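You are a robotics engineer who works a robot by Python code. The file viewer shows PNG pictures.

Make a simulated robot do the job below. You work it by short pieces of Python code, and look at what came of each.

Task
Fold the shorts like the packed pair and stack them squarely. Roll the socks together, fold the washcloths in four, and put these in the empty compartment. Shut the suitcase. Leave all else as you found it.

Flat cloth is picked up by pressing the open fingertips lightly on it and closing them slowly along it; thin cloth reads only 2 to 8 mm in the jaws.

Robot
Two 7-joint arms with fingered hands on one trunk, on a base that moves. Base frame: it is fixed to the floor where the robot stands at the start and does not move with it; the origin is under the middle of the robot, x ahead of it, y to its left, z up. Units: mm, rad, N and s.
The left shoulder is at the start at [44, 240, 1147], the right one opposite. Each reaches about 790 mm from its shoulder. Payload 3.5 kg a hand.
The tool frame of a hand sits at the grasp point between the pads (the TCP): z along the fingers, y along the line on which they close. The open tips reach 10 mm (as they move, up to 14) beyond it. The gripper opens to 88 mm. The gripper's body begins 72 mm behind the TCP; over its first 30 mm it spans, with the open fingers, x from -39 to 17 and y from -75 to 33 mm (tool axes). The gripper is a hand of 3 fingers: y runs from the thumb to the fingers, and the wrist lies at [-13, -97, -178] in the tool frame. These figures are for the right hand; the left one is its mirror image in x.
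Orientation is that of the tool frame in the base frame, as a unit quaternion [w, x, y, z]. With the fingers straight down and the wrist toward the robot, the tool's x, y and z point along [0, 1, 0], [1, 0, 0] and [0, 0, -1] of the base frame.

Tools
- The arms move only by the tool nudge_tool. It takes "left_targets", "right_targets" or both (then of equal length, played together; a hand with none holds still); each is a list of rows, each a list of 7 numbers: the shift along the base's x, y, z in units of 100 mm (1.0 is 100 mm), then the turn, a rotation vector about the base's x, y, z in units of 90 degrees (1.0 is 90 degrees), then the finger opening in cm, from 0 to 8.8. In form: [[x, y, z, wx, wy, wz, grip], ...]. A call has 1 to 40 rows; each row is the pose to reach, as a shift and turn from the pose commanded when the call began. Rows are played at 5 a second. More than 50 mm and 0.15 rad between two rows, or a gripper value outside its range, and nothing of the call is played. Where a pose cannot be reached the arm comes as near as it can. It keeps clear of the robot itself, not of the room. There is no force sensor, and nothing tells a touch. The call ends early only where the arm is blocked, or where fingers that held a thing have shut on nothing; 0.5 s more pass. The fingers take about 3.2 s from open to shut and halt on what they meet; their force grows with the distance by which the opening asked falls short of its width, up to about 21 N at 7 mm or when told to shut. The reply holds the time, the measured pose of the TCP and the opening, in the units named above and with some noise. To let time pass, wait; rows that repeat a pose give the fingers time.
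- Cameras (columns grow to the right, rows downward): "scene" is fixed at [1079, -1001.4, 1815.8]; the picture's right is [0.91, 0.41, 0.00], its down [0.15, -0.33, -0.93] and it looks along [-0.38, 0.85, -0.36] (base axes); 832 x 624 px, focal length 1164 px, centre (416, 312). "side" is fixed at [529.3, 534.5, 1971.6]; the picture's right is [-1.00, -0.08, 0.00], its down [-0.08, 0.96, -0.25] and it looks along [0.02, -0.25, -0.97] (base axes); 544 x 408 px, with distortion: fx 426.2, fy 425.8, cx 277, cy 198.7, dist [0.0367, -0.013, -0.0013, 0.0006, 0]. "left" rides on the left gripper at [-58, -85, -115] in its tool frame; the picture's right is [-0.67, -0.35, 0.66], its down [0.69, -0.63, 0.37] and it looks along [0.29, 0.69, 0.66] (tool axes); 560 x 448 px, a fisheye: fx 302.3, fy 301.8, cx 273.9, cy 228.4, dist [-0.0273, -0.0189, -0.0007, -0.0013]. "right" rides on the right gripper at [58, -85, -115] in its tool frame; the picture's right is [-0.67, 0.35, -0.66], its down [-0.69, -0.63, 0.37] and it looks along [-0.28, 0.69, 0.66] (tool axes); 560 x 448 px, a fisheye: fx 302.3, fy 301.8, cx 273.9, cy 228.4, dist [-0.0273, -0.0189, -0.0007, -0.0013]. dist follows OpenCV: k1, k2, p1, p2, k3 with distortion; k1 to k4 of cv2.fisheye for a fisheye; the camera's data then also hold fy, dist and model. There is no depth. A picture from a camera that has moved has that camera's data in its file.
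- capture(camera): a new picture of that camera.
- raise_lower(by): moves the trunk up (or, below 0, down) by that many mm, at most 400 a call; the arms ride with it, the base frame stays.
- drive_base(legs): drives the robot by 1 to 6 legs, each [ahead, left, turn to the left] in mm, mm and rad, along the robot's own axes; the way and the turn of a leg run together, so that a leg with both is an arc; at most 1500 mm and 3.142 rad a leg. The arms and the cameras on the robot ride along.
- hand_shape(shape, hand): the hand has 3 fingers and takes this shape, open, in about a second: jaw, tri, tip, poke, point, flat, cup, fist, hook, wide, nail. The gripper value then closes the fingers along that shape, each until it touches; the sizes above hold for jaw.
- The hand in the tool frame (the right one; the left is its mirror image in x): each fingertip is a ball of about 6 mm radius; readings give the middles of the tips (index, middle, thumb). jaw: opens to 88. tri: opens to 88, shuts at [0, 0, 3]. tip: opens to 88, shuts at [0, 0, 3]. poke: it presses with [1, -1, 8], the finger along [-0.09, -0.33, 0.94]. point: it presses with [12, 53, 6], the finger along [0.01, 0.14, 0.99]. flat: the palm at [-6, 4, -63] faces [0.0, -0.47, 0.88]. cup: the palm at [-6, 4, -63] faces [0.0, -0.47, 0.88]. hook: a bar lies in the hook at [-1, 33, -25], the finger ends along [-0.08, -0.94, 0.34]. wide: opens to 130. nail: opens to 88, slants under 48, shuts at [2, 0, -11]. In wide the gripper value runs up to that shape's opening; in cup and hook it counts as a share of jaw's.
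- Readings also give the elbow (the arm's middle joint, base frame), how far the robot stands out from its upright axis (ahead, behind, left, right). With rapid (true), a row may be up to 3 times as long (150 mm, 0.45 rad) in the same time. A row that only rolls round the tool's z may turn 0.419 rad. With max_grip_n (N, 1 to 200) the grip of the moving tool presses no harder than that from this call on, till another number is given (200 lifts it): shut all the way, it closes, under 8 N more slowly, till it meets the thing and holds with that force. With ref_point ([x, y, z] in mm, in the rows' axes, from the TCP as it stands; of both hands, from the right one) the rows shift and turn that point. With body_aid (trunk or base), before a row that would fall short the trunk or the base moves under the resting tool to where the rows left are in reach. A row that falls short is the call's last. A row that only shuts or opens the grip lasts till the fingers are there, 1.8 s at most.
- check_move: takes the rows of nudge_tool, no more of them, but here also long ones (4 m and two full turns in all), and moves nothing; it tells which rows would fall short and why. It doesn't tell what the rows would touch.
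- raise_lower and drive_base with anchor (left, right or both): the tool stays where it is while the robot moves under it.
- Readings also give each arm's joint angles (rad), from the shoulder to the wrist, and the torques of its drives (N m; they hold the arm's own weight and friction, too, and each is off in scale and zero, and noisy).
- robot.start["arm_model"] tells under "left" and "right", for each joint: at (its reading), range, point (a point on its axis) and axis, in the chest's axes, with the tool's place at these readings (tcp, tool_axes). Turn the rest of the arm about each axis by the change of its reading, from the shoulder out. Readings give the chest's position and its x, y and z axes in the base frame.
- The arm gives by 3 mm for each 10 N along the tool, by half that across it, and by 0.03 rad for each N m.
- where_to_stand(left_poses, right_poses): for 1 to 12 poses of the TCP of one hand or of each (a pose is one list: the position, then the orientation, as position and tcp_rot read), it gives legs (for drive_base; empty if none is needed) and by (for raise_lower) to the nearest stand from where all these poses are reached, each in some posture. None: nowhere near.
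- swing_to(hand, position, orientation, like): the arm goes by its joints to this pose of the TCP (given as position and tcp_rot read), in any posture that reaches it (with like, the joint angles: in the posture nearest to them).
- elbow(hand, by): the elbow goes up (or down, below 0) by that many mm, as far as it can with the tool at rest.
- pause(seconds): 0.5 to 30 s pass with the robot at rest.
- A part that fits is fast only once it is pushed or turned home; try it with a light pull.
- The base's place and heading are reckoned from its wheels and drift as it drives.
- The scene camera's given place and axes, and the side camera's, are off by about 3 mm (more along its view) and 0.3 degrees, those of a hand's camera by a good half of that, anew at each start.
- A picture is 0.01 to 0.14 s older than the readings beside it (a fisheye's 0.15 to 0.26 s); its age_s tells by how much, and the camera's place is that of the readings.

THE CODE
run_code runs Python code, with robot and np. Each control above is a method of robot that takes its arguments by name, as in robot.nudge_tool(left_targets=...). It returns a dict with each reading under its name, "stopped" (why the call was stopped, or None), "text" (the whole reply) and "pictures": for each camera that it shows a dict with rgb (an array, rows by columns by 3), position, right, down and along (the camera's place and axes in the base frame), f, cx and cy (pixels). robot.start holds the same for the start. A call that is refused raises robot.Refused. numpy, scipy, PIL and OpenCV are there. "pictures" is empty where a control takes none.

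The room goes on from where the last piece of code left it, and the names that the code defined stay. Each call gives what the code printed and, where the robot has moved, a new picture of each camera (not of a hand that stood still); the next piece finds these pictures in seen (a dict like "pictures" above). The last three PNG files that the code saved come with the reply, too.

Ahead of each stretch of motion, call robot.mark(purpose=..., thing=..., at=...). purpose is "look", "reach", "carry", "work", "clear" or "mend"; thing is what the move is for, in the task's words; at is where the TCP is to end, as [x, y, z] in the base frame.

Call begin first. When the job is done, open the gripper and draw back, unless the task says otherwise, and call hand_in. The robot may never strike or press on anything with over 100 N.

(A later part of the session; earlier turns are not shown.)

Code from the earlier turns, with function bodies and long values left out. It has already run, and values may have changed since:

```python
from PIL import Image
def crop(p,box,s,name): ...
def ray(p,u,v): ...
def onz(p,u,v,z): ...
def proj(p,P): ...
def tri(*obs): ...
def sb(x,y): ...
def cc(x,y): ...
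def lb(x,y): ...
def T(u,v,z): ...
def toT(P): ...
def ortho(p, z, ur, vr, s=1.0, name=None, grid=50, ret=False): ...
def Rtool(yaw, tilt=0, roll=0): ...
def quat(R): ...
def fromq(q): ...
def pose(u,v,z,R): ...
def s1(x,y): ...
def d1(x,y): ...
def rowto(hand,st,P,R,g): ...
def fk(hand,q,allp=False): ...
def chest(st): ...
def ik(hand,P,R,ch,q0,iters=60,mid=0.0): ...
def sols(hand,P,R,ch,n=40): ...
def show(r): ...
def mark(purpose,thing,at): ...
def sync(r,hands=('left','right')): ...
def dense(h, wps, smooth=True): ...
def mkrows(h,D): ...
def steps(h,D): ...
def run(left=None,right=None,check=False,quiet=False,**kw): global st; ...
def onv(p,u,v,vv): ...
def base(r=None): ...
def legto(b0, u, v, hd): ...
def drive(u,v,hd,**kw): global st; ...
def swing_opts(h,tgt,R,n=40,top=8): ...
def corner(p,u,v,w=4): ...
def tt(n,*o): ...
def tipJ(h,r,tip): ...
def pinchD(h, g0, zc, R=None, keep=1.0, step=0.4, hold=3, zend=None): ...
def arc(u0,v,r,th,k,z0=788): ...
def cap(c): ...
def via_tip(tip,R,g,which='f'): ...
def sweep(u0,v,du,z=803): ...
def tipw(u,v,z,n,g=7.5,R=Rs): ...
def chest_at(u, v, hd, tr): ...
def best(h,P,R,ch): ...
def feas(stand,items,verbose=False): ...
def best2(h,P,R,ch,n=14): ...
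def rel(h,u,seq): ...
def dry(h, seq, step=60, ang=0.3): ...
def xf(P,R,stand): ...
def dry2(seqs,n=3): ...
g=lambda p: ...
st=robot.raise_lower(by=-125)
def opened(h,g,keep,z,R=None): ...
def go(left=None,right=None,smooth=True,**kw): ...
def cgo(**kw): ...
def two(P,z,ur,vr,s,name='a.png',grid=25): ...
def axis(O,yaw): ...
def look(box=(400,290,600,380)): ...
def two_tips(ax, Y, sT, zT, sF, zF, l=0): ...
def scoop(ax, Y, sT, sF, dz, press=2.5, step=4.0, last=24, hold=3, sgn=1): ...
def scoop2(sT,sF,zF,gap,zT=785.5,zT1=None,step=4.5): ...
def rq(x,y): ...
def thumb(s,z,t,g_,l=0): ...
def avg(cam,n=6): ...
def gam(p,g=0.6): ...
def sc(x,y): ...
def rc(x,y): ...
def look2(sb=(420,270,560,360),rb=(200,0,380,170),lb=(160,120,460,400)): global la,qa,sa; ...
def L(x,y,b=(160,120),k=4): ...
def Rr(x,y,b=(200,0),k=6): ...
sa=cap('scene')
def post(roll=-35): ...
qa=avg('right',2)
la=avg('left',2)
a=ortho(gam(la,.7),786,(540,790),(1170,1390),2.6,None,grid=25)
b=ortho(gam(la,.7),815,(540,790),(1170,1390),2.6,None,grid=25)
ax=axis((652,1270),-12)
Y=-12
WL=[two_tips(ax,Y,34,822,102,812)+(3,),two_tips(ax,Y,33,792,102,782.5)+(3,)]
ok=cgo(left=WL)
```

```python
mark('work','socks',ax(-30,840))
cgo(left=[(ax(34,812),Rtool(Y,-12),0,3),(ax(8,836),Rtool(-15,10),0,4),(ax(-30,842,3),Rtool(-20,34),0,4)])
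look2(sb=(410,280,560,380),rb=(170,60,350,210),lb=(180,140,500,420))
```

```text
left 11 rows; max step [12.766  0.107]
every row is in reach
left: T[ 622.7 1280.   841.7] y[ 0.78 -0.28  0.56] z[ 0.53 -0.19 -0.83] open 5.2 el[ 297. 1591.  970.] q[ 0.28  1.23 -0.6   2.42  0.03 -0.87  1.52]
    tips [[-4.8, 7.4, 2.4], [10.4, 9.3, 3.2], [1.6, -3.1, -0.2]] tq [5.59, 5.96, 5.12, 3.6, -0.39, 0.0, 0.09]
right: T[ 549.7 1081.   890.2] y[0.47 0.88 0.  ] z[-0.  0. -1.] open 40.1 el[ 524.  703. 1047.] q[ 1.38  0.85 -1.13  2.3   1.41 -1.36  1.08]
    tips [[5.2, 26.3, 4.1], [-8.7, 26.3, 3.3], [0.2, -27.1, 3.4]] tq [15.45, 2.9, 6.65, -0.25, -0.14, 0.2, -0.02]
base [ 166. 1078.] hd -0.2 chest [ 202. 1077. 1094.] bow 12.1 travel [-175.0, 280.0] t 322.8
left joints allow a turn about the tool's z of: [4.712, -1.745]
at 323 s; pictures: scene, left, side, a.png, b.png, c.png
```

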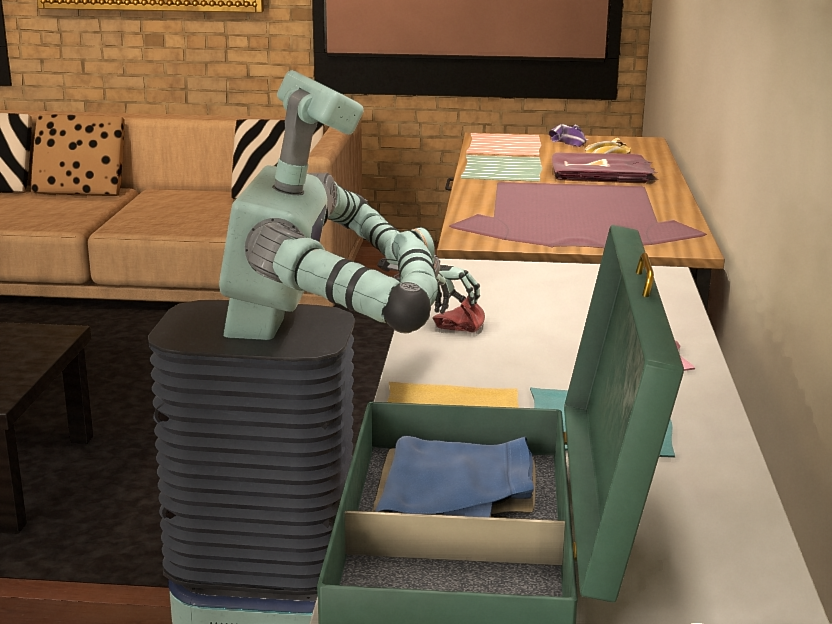

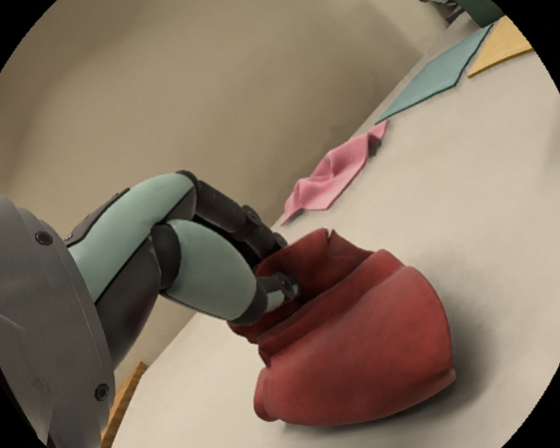

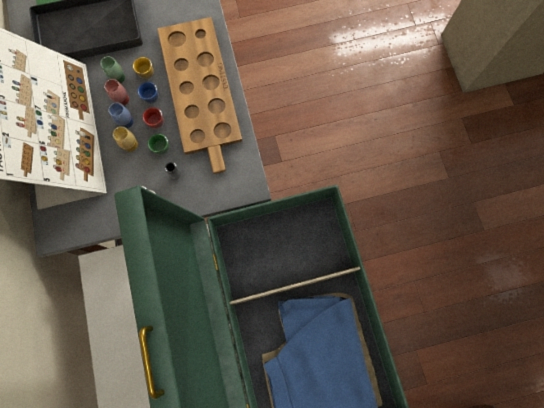

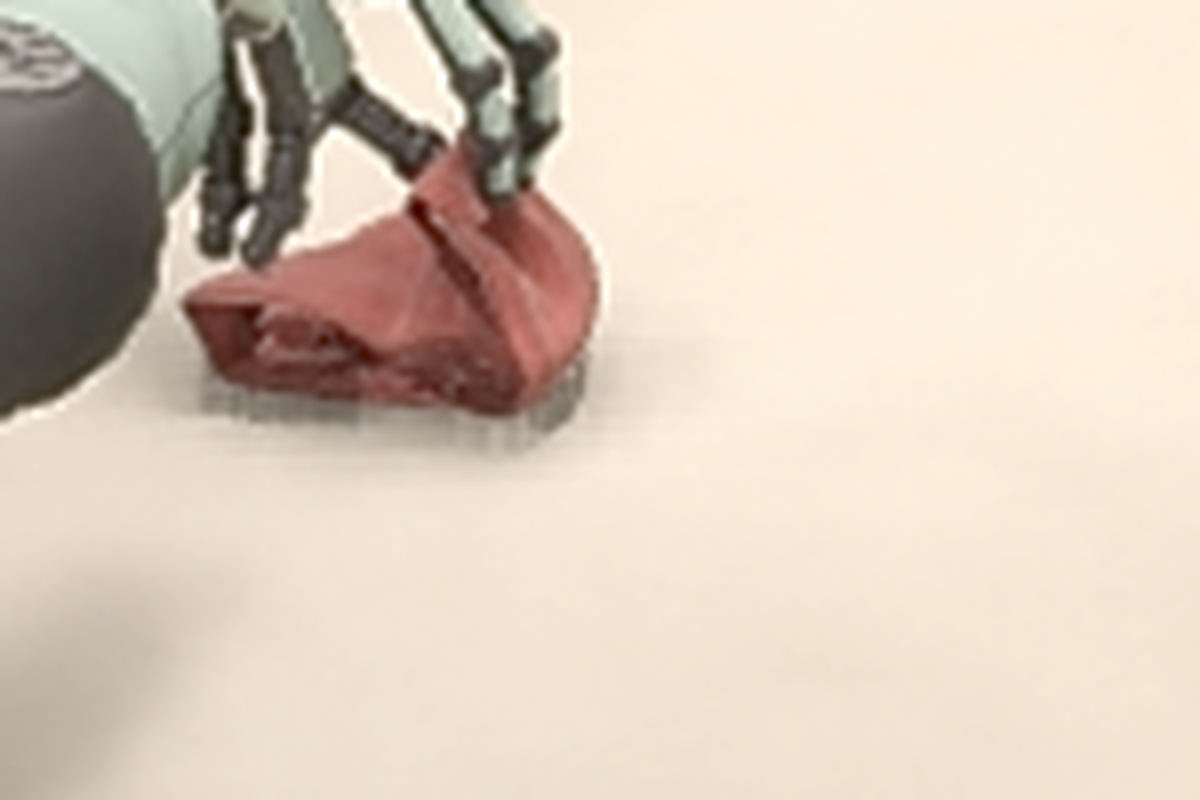

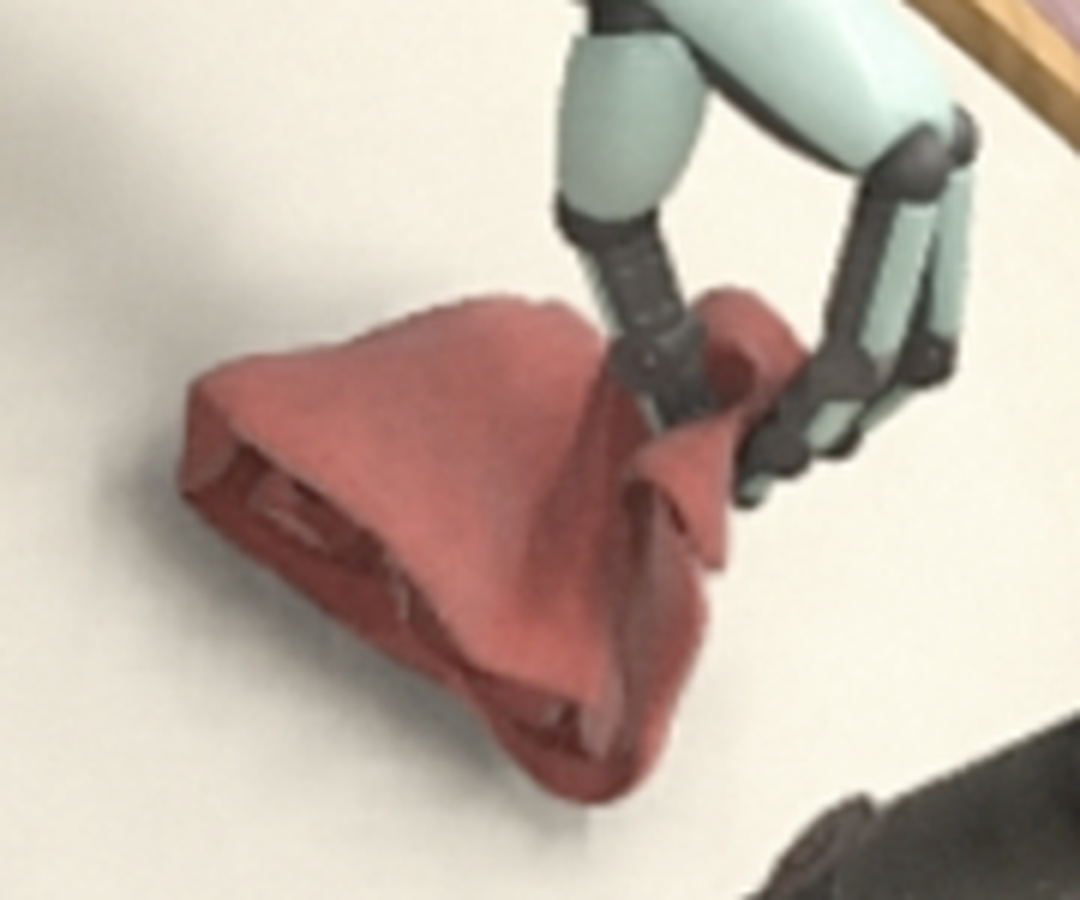

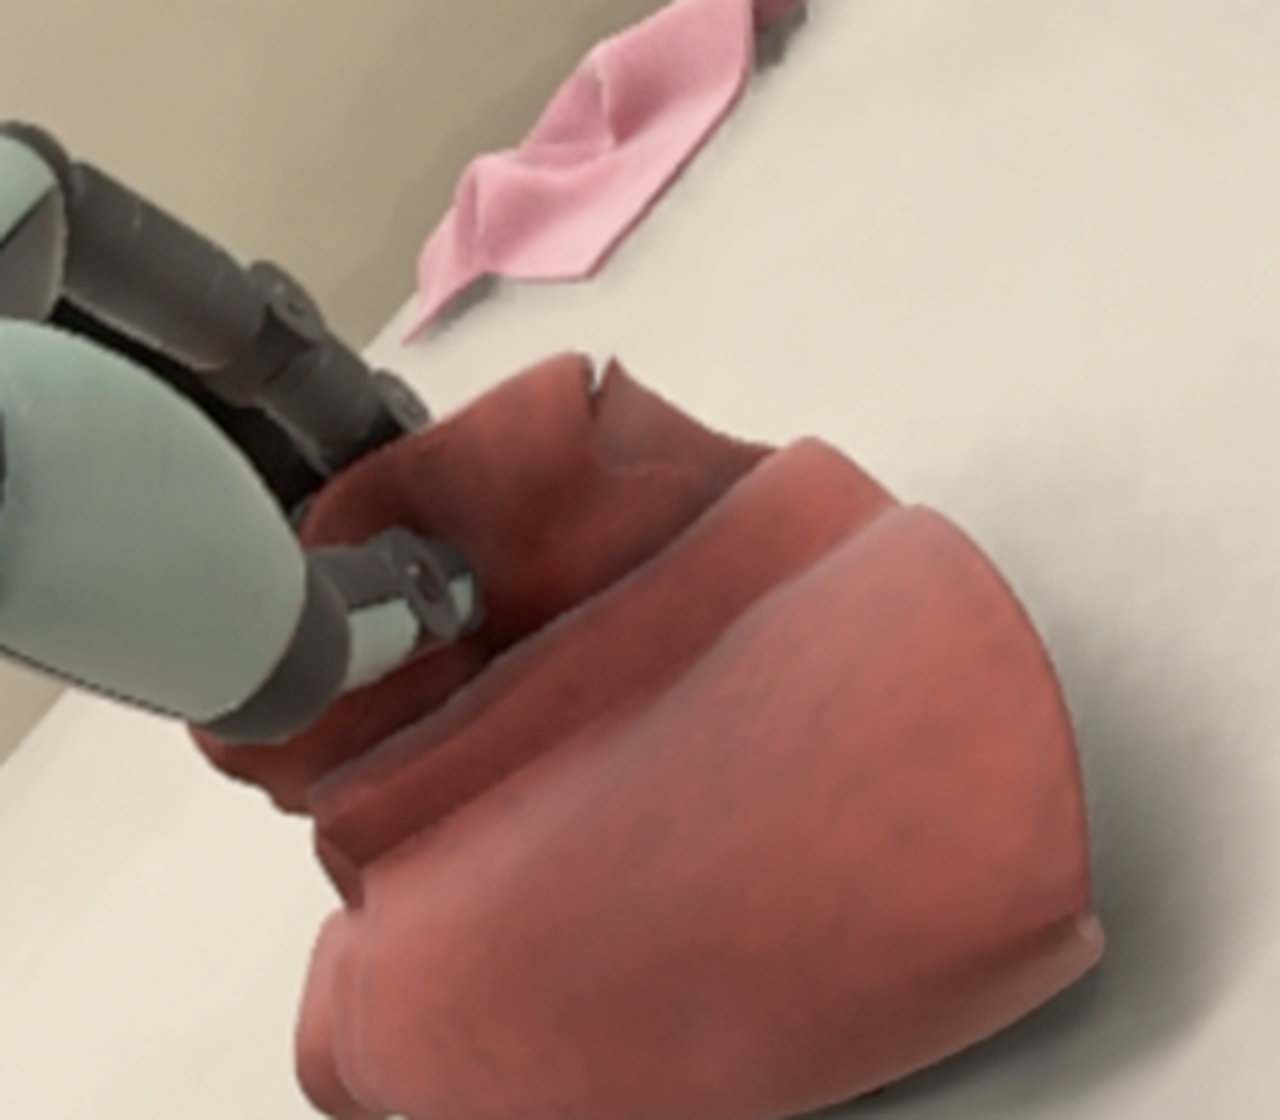

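```python
ax=axis((622,1280),-22);Y=-22
mark('work','socks',ax(-40,830))
cgo(left=[(ax(-18,830),Rtool(Y,32),0,3),two_tips(ax,Y,-44,824,-13,829)+(3,),two_tips(ax,Y,-66,828,-20,825)+(3,),two_tips(ax,Y,-90,842,-48,824)+(4,),two_tips(ax,Y,-85,880,-40,868)+(3,),(ax(0,895),Rtool(Y,0),5.0,4)])
look2(sb=(410,280,560,380),rb=(150,60,330,210),lb=(220,180,540,448))
```

```text
left 20 rows; max step [21.785  0.133]
every row is in reach
left: T[ 622.3 1280.5  894.2] y[ 0.93 -0.38  0.  ] z[ 0. -0. -1.] open 48.8 el[ 396. 1582. 1077.] q[ 1.01  1.4  -0.8   2.35  1.38 -1.33  1.28]
    tips [[-4.9, 30.7, 3.1], [8.9, 30.9, 2.9], [-0.1, -30.8, 3.0]] tq [8.51, 6.23, 6.98, 0.37, -0.3, 0.12, 0.19]
right: T[ 549.7 1081.1  889.8] y[0.47 0.88 0.  ] z[ 0.  0. -1.] open 40.1 el[ 524.  703. 1046.] q[ 1.38  0.85 -1.13  2.3   1.4  -1.36  1.08]
    tips [[5.2, 26.3, 4.1], [-8.7, 26.3, 3.3], [0.2, -27.1, 3.4]] tq [14.71, 3.42, 6.62, -0.18, -0.11, 0.21, -0.02]
base [ 166. 1078.] hd -0.2 chest [ 202. 1077. 1094.] bow 12.1 travel [-175.0, 280.0] t 327.3
left joints allow a turn about the tool's z of: [2.094, -1.047]
at 327 s; pictures: scene, left, side, a.png, b.png, c.png
```

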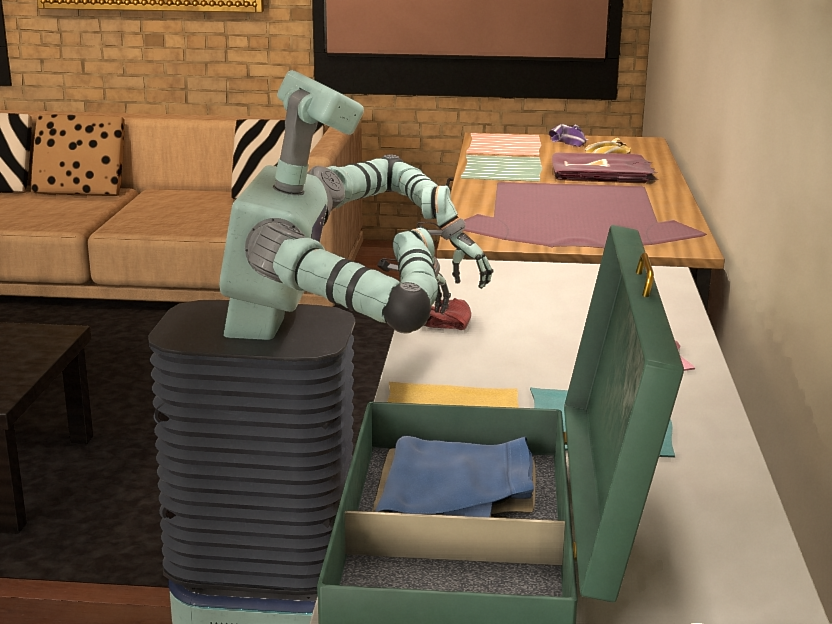

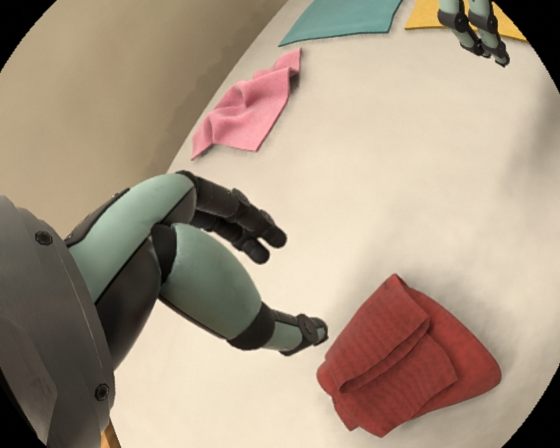

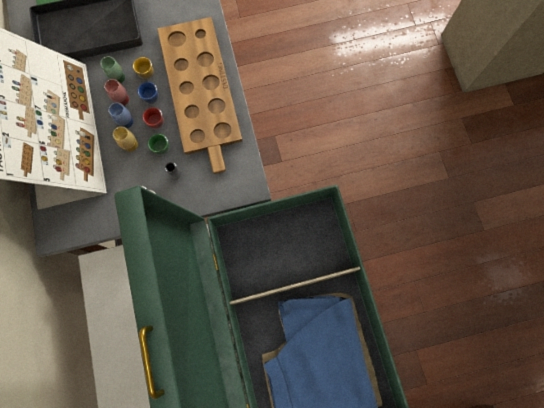

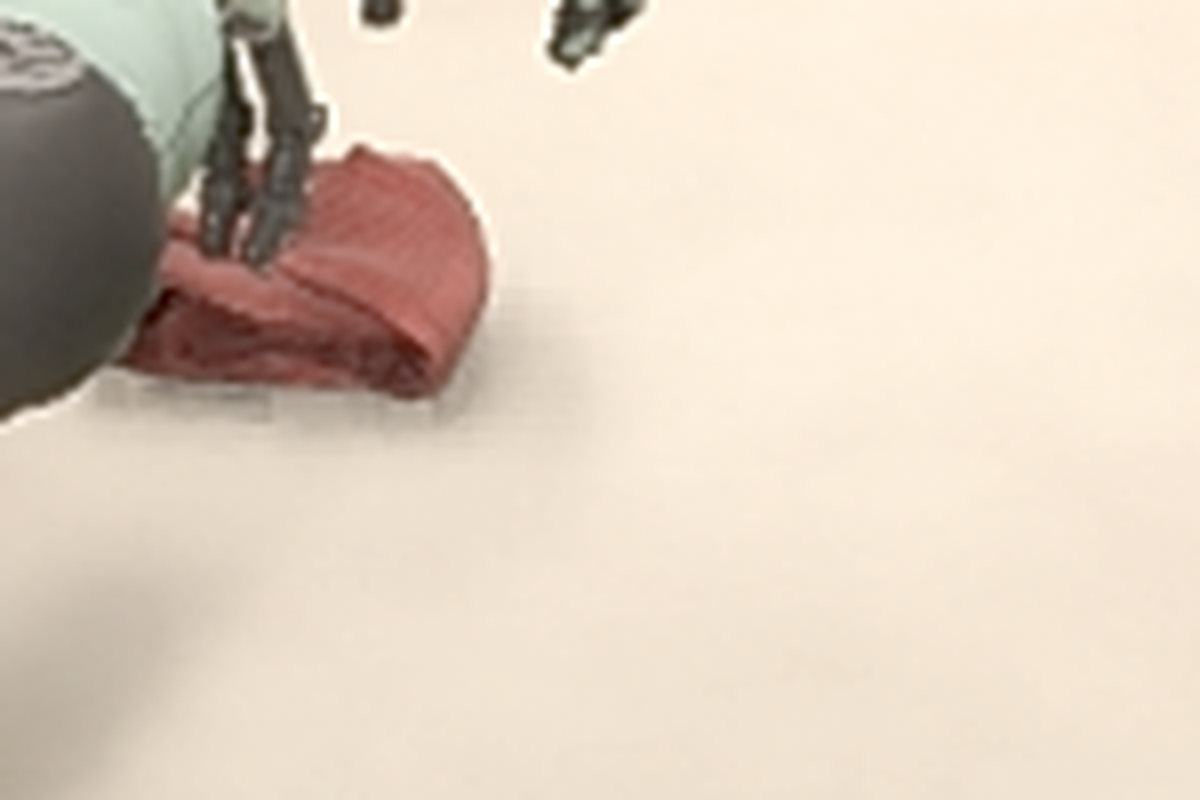

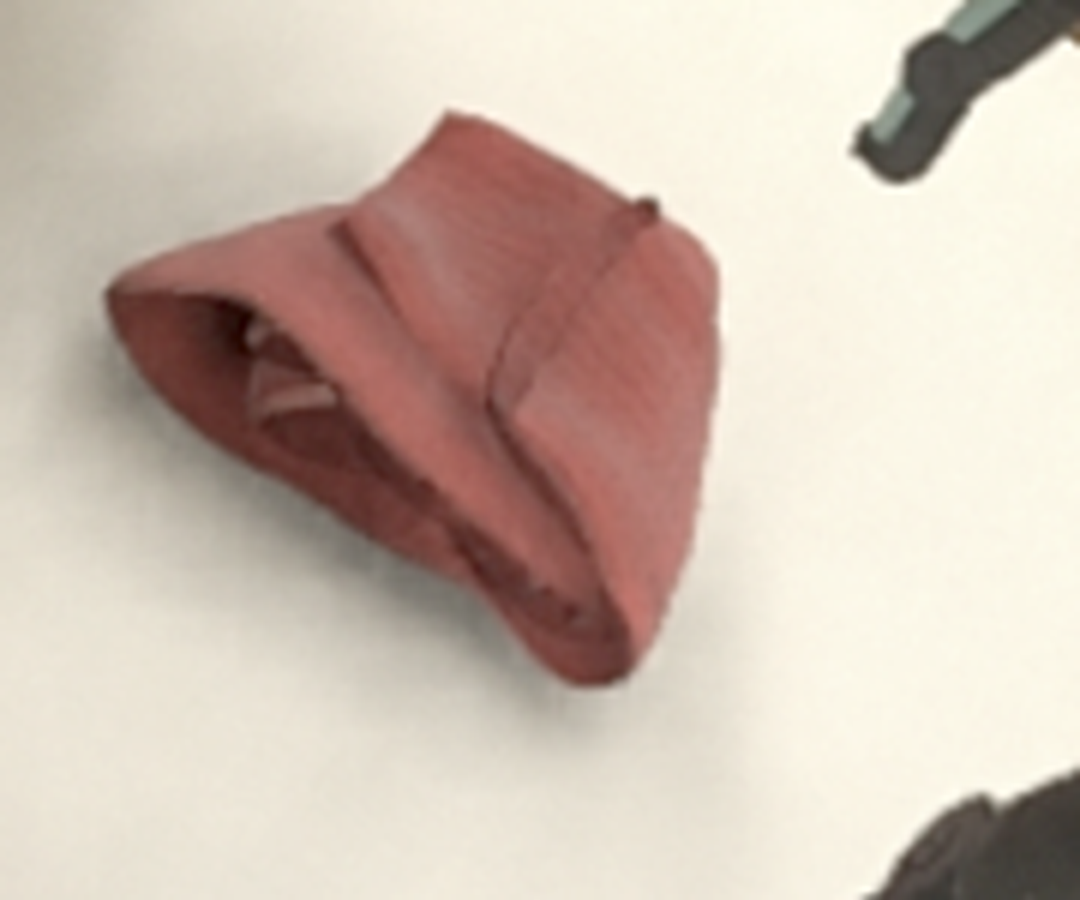

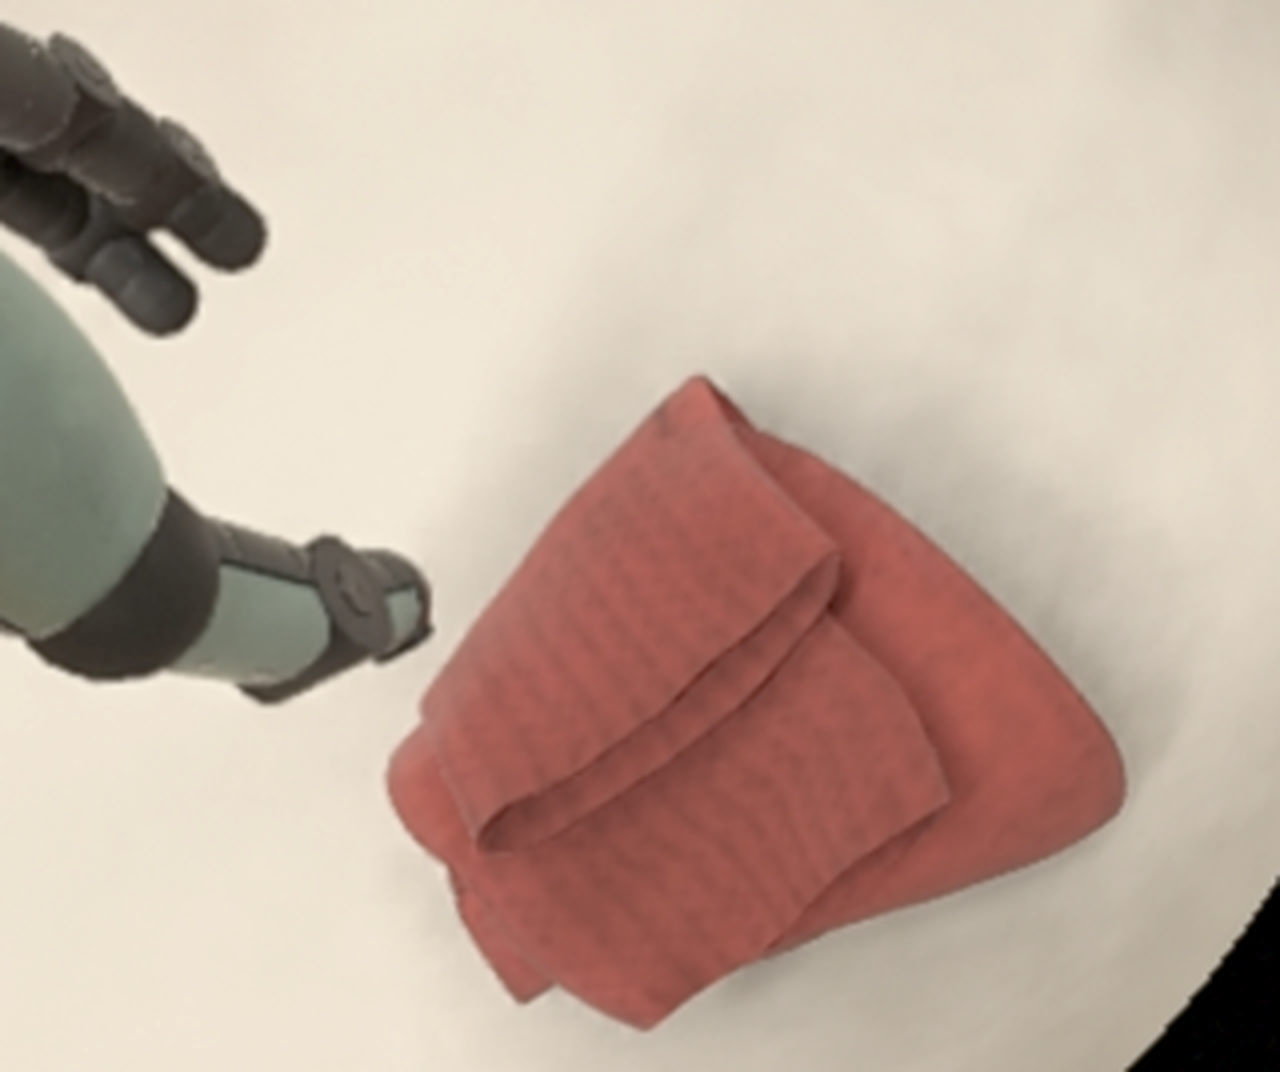

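```python
a=ortho(gam(la,.7),800,(470,690),(1200,1400),3,None,grid=25);b=ortho(gam(la,.7),822,(470,690),(1200,1400),3,None,grid=25)
Image.fromarray(np.hstack([a,b])).save('a.png')
a=ortho(gam(la,.8),782,(440,1200),(620,1300),1.1,None,grid=50);b=ortho(gam(sa,.8),782,(440,1200),(620,1300),1.1,None,grid=50)
Image.fromarray(np.hstack([a,b])).save('b.png')
for n in sorted(k for k in globals() if k[0]=='P' and k[1:].isdigit()):
    P=globals()[n]
    if isinstance(P,dict): print(n,{c:toT(np.array(P[c]['position'])).round().tolist() for c in P if c in('left','right')})
```

```text
P0 {'right': [270.0, -10.0, 1376.0], 'left': [326.0, 220.0, 1304.0]}
P1 {'right': [375.0, 1605.0, 1378.0], 'left': [353.0, 1840.0, 1306.0]}
P10 {'right': [615.0, 1627.0, 910.0], 'left': [725.0, 1790.0, 910.0]}
P11 {'right': [581.0, 1139.0, 1034.0], 'left': [710.0, 1414.0, 990.0]}
P12 {'right': [516.0, 1410.0, 976.0], 'left': [707.0, 1569.0, 961.0]}
P13 {'right': [708.0, 317.0, 1303.0], 'left': [630.0, 507.0, 1275.0]}
P14 {'right': [587.0, 325.0, 957.0], 'left': [451.0, 515.0, 921.0]}
P15 {'right': [565.0, 264.0, 1119.0], 'left': [464.0, 511.0, 1113.0]}
P16 {'right': [476.0, 1060.0, 964.0], 'left': [739.0, 1141.0, 964.0]}
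P17 {'right': [588.0, 916.0, 996.0], 'left': [425.0, 1230.0, 975.0]}
P18 {'left': [496.0, 1157.0, 946.0], 'right': [588.0, 916.0, 996.0]}
P19 {'left': [481.0, 1172.0, 970.0], 'right': [588.0, 916.0, 996.0]}
P2 {'right': [603.0, 1377.0, 1017.0], 'left': [602.0, 1686.0, 1016.0]}
P20 {'left': [529.0, 1094.0, 976.0], 'right': [588.0, 916.0, 996.0]}
P21 {'left': [647.0, 1152.0, 1026.0], 'right': [588.0, 916.0, 996.0]}
P22 {'left': [556.0, 1284.0, 1000.0], 'right': [588.0, 916.0, 996.0]}
P3 {'right': [749.0, 1401.0, 1011.0], 'left': [701.0, 1708.0, 1013.0]}
P4 {'right': [749.0, 1400.0, 1009.0], 'left': [863.0, 1687.0, 985.0]}
P5 {'right': [997.0, 1370.0, 924.0], 'left': [886.0, 1685.0, 922.0]}
P6 {'right': [988.0, 1370.0, 906.0], 'left': [879.0, 1684.0, 906.0]}
P7 {'right': [376.0, 1372.0, 968.0], 'left': [491.0, 1685.0, 966.0]}
P8 {'right': [395.0, 1458.0, 1010.0], 'left': [423.0, 1568.0, 1009.0]}
P9 {'right': [601.0, 1642.0, 966.0], 'left': [721.0, 1814.0, 963.0]}
at 327 s; pictures: a.png, b.png
```

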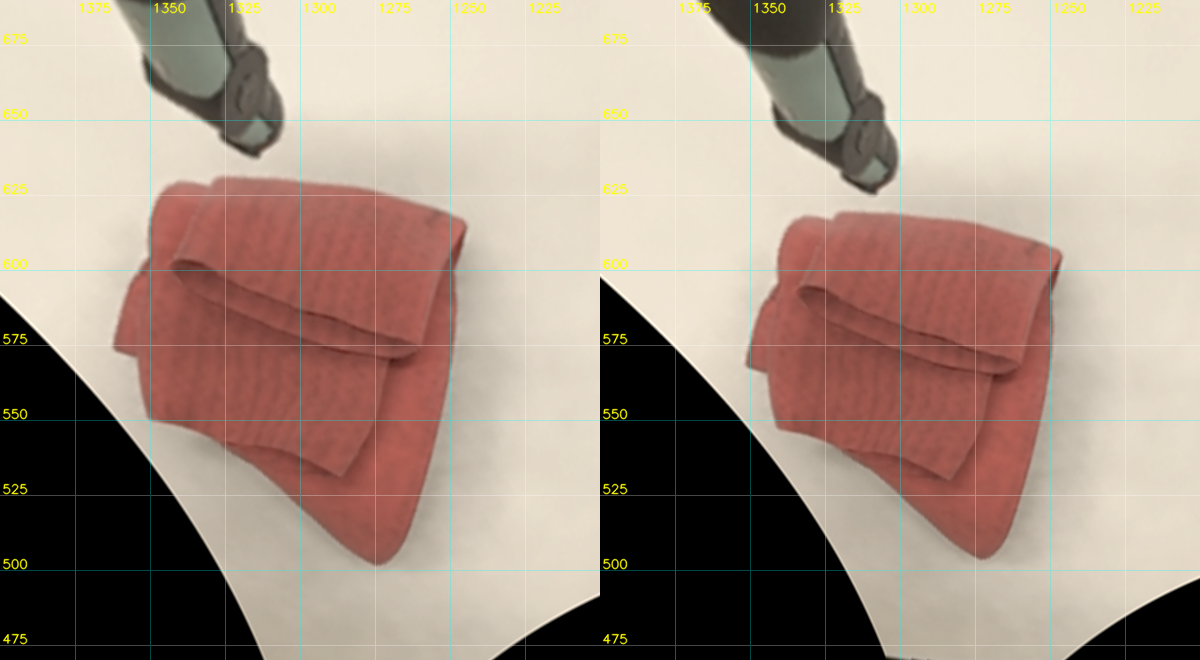

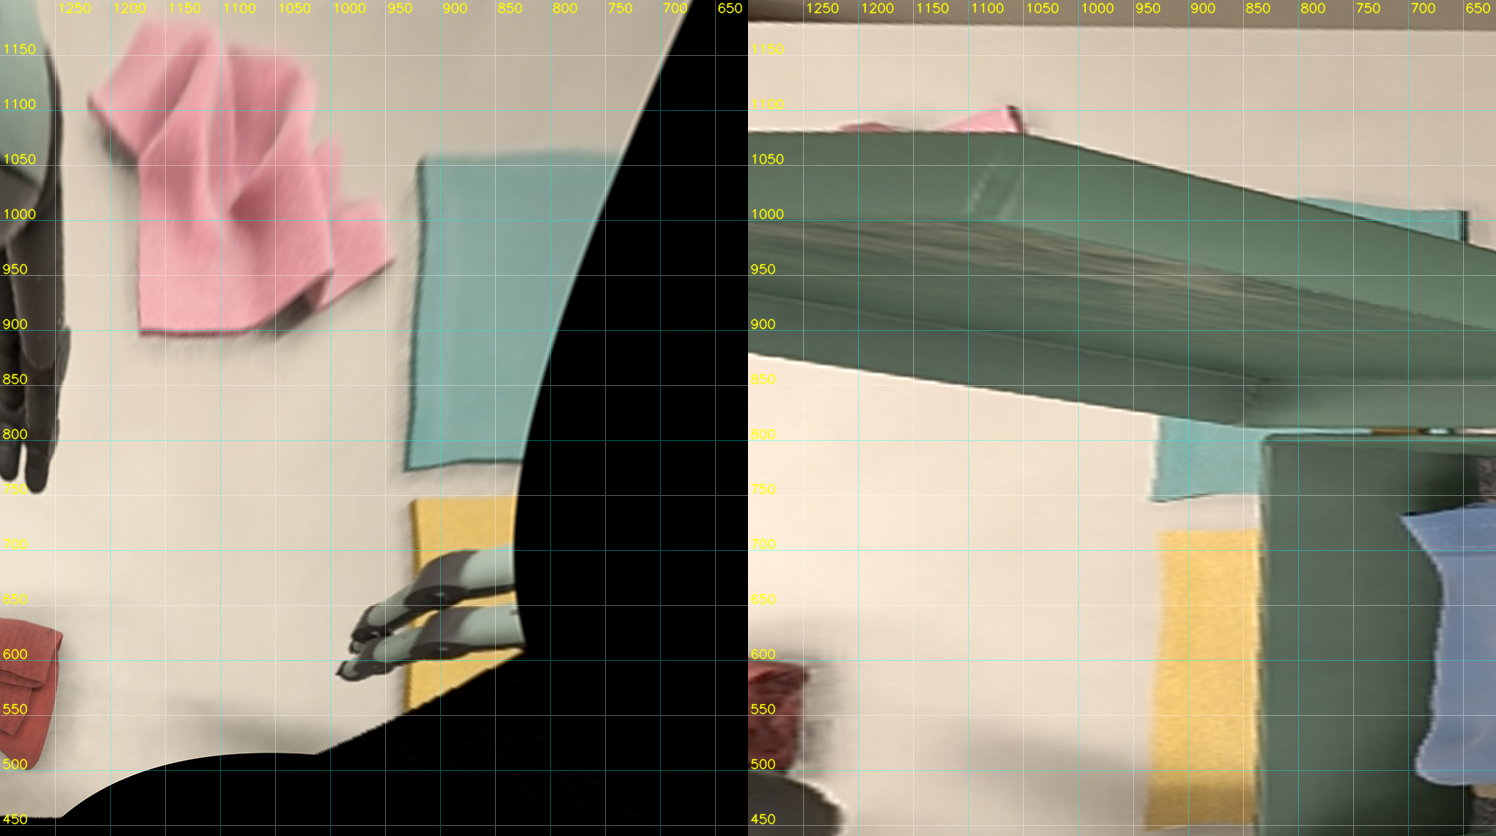

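```python
its=[('left',(908,1151,789),Rtool(0,-4)),('right',(957,968,789),Rtool(34,-4)),
 ('left',(790,1185,1090),Rtool(0,-10)),('right',(790,960,1090),Rtool(0,-10)),
 ('left',(620,1185,920),Rtool(0,-20)),('right',(620,960,920),Rtool(0,-20)),
 ('left',(745,1185,803),Rtool(0,-45)),('right',(745,960,803),Rtool(0,-45)),
 ('left',(728,1195,790),Rtool(-90,0)),('right',(640,1195,790),Rtool(90,0)),
 ('left',(728,950,805),Rtool(-90,-45)),('right',(640,950,805),Rtool(90,35))]
for sd in [(166,1078,0,175),(166,1078,0,120),(166,1078,0,80),(200,1078,0,175),(200,1078,0,130),(200,1078,0,90)]:
    print(sd,feas(sd,its))
print([l for l in st['text'].split('\n') if 'stands out' in l])
crop(gam(la,.8),(170,25,330,175),7,'a.png')
```

```text
(166, 1078, 0, 175) [-1.0, -1.0, 0.87, 0.86, 0.44, 0.43, 0.78, 0.77, 0.96, 0.81, -1.0, 0.49]
(166, 1078, 0, 120) [0.86, -1.0, 0.68, 0.68, 0.36, 0.35, 0.6, 0.6, 0.73, 0.89, -1.0, 0.3]
(166, 1078, 0, 80) [1.06, 0.47, 0.55, 0.55, 0.34, 0.33, 0.47, 0.46, 0.67, 0.78, -1.0, 0.26]
(200, 1078, 0, 175) [0.77, -1.0, 0.82, 0.82, 0.31, 0.3, 0.78, 0.77, 0.99, 0.84, -1.0, 0.51]
(200, 1078, 0, 130) [1.01, 0.5, 0.66, 0.65, 0.24, 0.23, 0.63, 0.63, 0.78, 0.8, -1.0, 0.33]
(200, 1078, 0, 90) [1.12, 0.85, 0.51, 0.51, 0.23, 0.22, 0.5, 0.5, 0.67, 0.68, 0.35, 0.27]
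['stands out: [520.0, 250.0, 570.0, 440.0]']
at 327 s; pictures: a.png
```

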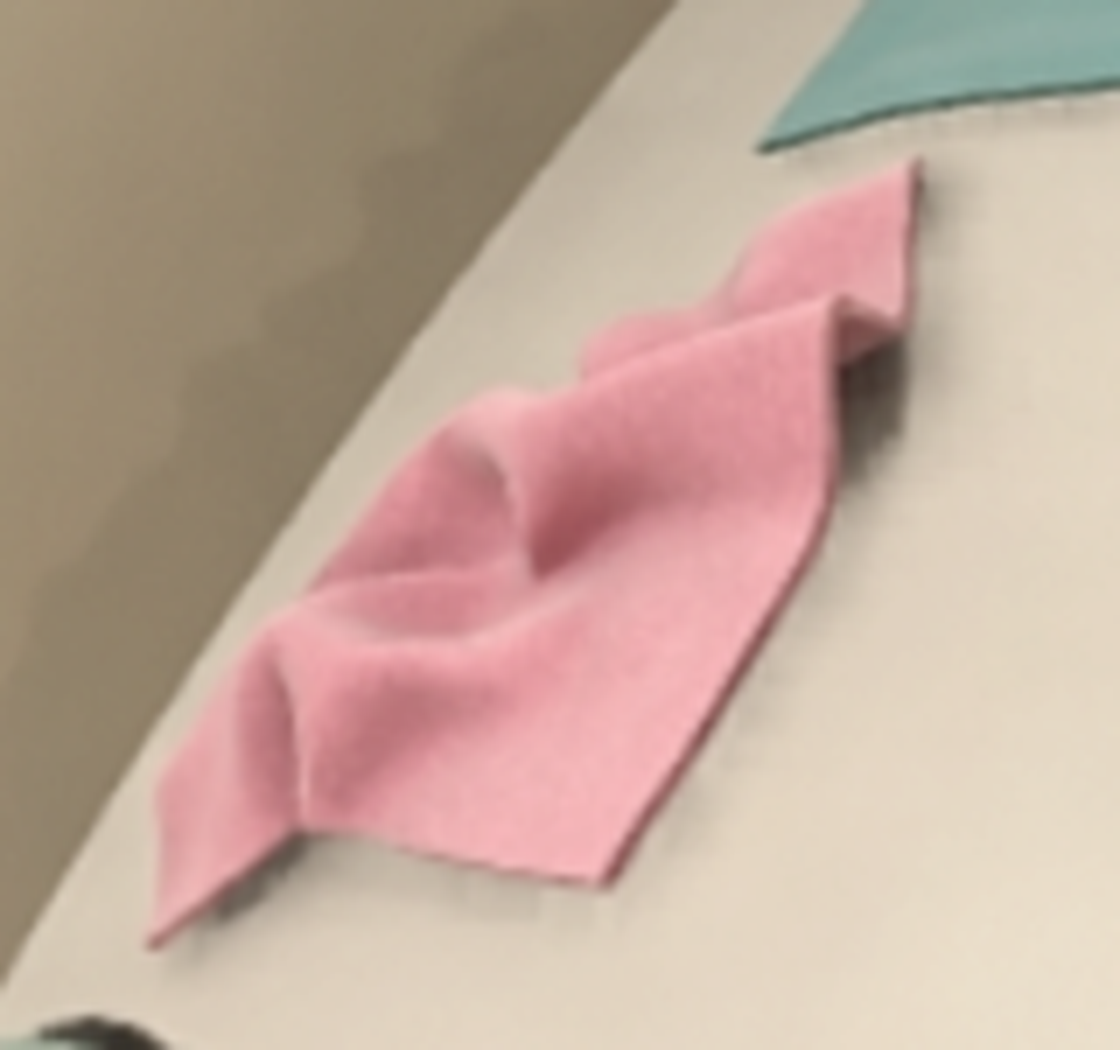

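```python
mark('reach','pink washcloth',(850,1160,840))
ok=cgo(left=[((835,1170,935),Rtool(0,0),4.4,9)],right=[((835,935,935),Rtool(30,0),4.4,9)])
if ok:
    st=robot.raise_lower(by=-95);show(st);sync(st)
P23={'left':gam(avg('left',2),.8),'right':gam(avg('right',2),.8)}
two(P23,781,(860,1180),(900,1250),1.8,'a.png')
```

```text
left 9 rows; max step [27.005  0.043]
right 9 rows; max step [35.88   0.062]
every row is in reach
left: T[ 835.5 1170.2  934.3] y[ 1. -0. -0.] z[-0.  0. -1.] open 44.6 el[ 548. 1398. 1069.] q[ 1.52  0.68 -0.98  1.37  1.36 -1.64  1.45]
    tips [[-4.8, 27.6, 3.4], [9.1, 28.2, 3.8], [0.4, -28.8, 3.9]] tq [16.28, 4.35, 7.07, 1.56, -0.39, 0.09, 0.06]
right: T[834.  935.7 934.4] y[0.86 0.5  0.  ] z[-0.    0.01 -1.  ] open 43.4 el[ 527.  699. 1082.] q[ 1.48  0.89 -1.01  1.36  1.65 -1.26  0.62]
    tips [[5.1, 27.9, 4.9], [-9.3, 28.5, 3.3], [-0.5, -28.8, 2.3]] tq [20.12, 5.91, 7.18, -0.03, -0.05, 0.37, 0.01]
base [ 166. 1078.] hd -0.2 chest [ 203. 1077. 1094.] bow 12.1 travel [-175.0, 280.0] t 329.6
left joints allow a turn about the tool's z of: [1.571, -1.222]
right joints allow a turn about the tool's z of: [1.92, -1.047]
left: T[ 834.1 1170.9  841.4] y[ 1. -0.  0.] z[ 0.  0. -1.] open 44.6 el[ 587. 1417.  938.] q[ 1.59  0.77 -0.83  1.62  1.43 -1.91  1.63]
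    tips [[-4.8, 27.6, 3.4], [9.1, 28.2, 3.8], [0.4, -28.8, 3.9]] tq [15.1, 3.37, 6.46, 1.19, -0.39, 0.0, 0.09]
right: T[833.  936.4 842.3] y[0.87 0.5  0.  ] z[ 0.    0.01 -1.  ] open 43.4 el[557. 675. 956.] q[ 1.54  1.01 -0.85  1.62  1.63 -1.43  0.81]
    tips [[5.1, 27.9, 4.9], [-9.3, 28.5, 3.3], [-0.5, -28.8, 2.3]] tq [18.35, 5.28, 7.11, -0.28, -0.12, 0.31, -0.03]
base [ 166. 1078.] hd -0.2 chest [ 249. 1077.  985.] bow 21.2 travel [-80.0, 375.0] t 331.4
at 331 s; pictures: scene, right, left, side, a.png
```

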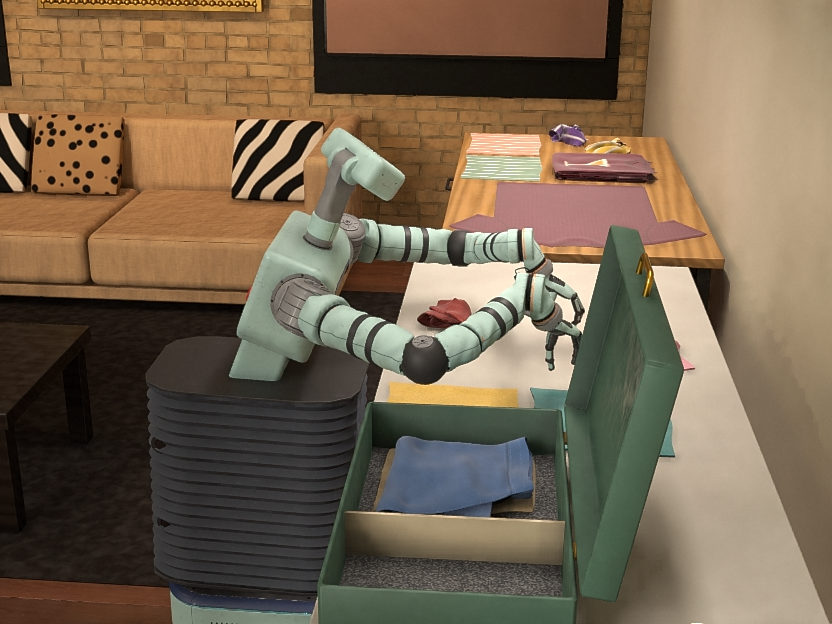

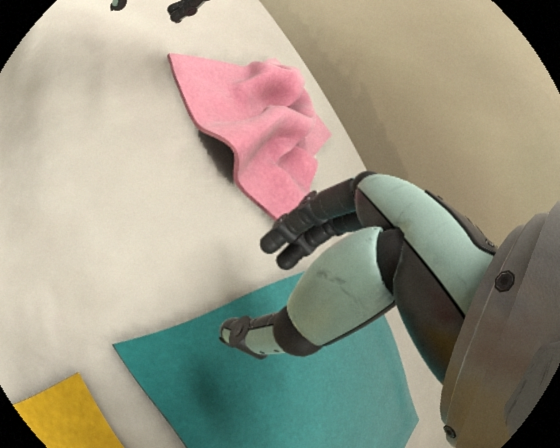

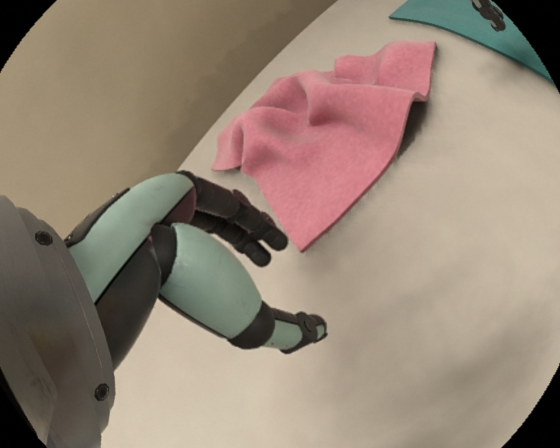

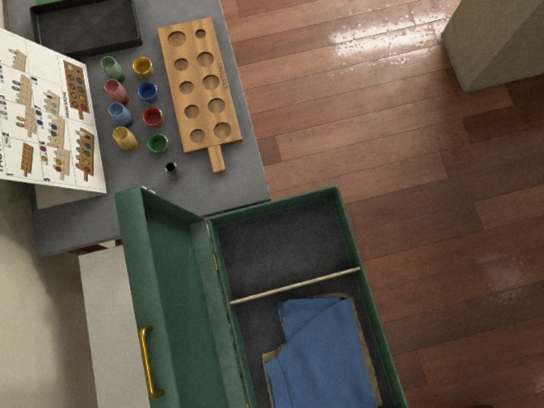

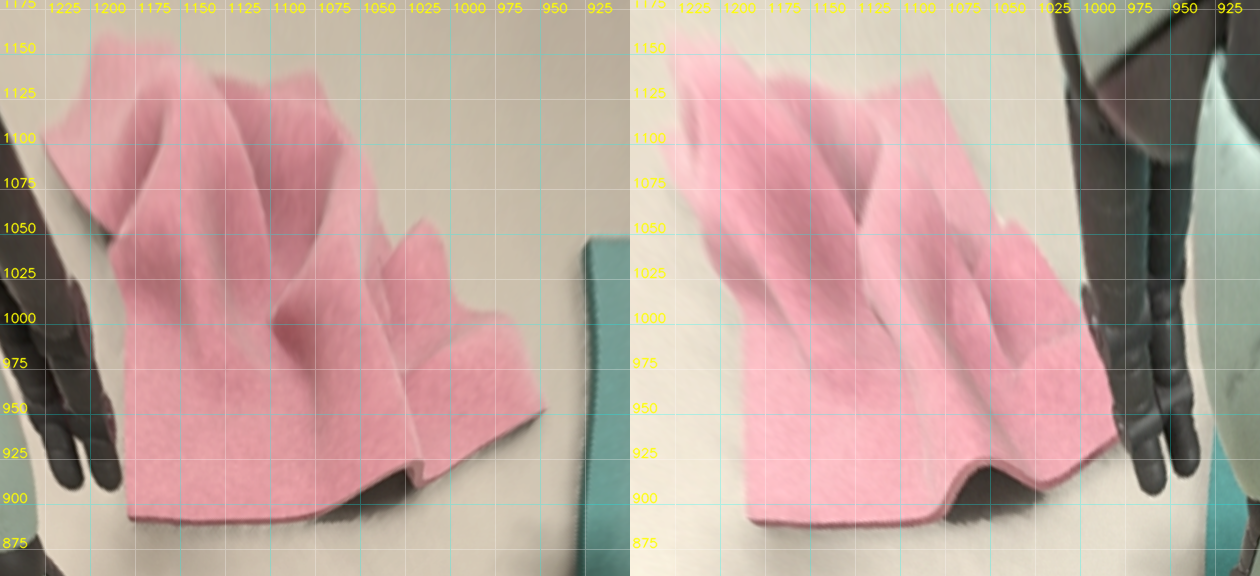

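```python
mark('reach','pink washcloth',(908,1161,789))
ok=cgo(left=[((900,1162,812),Rtool(0,0),4.4,4),((908,1161,789),None,None,3)],right=[((942,970,815),Rtool(32,0),4.4,4),((954,976,789),None,None,3)])
if ok:
    mark('work','pink washcloth',(928,1161,789))
    run(pinchD('left',4.4,788.5,keep=-1,hold=3),pinchD('right',4.4,788.5,keep=-1,hold=3))
def hands(lb=(200,170,400,370),rb=(160,170,360,370),k=3,name='a.png'):
    global la,qa
    la=gam(avg('left',2),.8);qa=gam(avg('right',2),.8)
    ims=[Image.fromarray(p['rgb']).crop(b).resize(((b[2]-b[0])*k,(b[3]-b[1])*k),Image.LANCZOS) for p,b in((la,lb),(qa,rb))]
    Image.fromarray(np.hstack([np.array(i) for i in ims])).save(name)
hands()
```

```text
left 7 rows; max step [24.538  0.001]
right 7 rows; max step [39.754  0.009]
every row is in reach
left: T[ 908.5 1160.8  791.4] y[ 1.   -0.    0.01] z[ 0.01  0.   -1.  ] open 44.5 el[ 598. 1364.  922.] q[ 1.6   0.58 -0.86  1.18  1.2  -1.59  1.31]
    tips [[-4.8, 27.6, 3.4], [10.0, 27.9, 3.4], [0.4, -28.8, 3.9]] tq [10.96, 1.03, 2.81, 1.24, 0.69, 0.08, 0.07]
right: T[956.2 976.  790.9] y[0.85 0.53 0.01] z[ 0.01 -0.   -1.  ] open 42.7 el[607. 817. 949.] q[ 1.71  0.53 -0.84  0.68  1.56 -1.22  0.2 ]
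    tips [[5.1, 27.2, 2.6], [-9.2, 26.1, 2.8], [-0.5, -28.8, 2.3]] tq [16.33, 2.71, 2.12, -0.23, -0.12, -0.34, -0.13]
base [ 166. 1078.] hd -0.2 chest [ 247. 1077.  986.] bow 21.1 travel [-80.0, 375.0] t 333.3
left joints allow a turn about the tool's z of: [1.222, -1.047]
right joints allow a turn about the tool's z of: [1.222, -0.175]
!! resynced
left: T[ 928.4 1158.9  791.1] y[ 1.   -0.01  0.  ] z[ 0.  0. -1.] open 7.7 el[ 603. 1346.  928.] q[ 1.65  0.53 -0.85  1.03  1.19 -1.52  1.21]
    tips [[-3.0, 7.5, 1.8], [10.0, 5.8, 1.4], [0.7, -4.2, 0.2]] tq [11.53, 3.87, 2.73, 0.55, -0.07, -0.34, 0.03]
right: T[972.6 984.7 790.4] y[0.85 0.53 0.  ] z[ 0.01 -0.   -1.  ] open 10.1 el[608. 883. 978.] q[ 1.86  0.35 -0.79  0.22  1.6  -1.15 -0.08]
    tips [[3.9, 9.2, 1.9], [-10.0, 8.6, 1.0], [1.2, -4.3, 0.2]] tq [15.14, 0.96, 0.7, 0.11, -0.05, -0.63, -0.02]
base [ 166. 1078.] hd -0.2 chest [ 247. 1077.  986.] bow 21.1 travel [-80.0, 375.0] t 335.8
right hand out of reach, approached as far as the arm can: row 10 (row 10: the arm is stretched; short by 4.0 mm and 0.0 rad)
left joints allow a turn about the tool's z of: [1.047, -0.873]
right joints allow a turn about the tool's z of: [0.0, 0.0]
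at 336 s; pictures: scene, right, left, side, a.png
```

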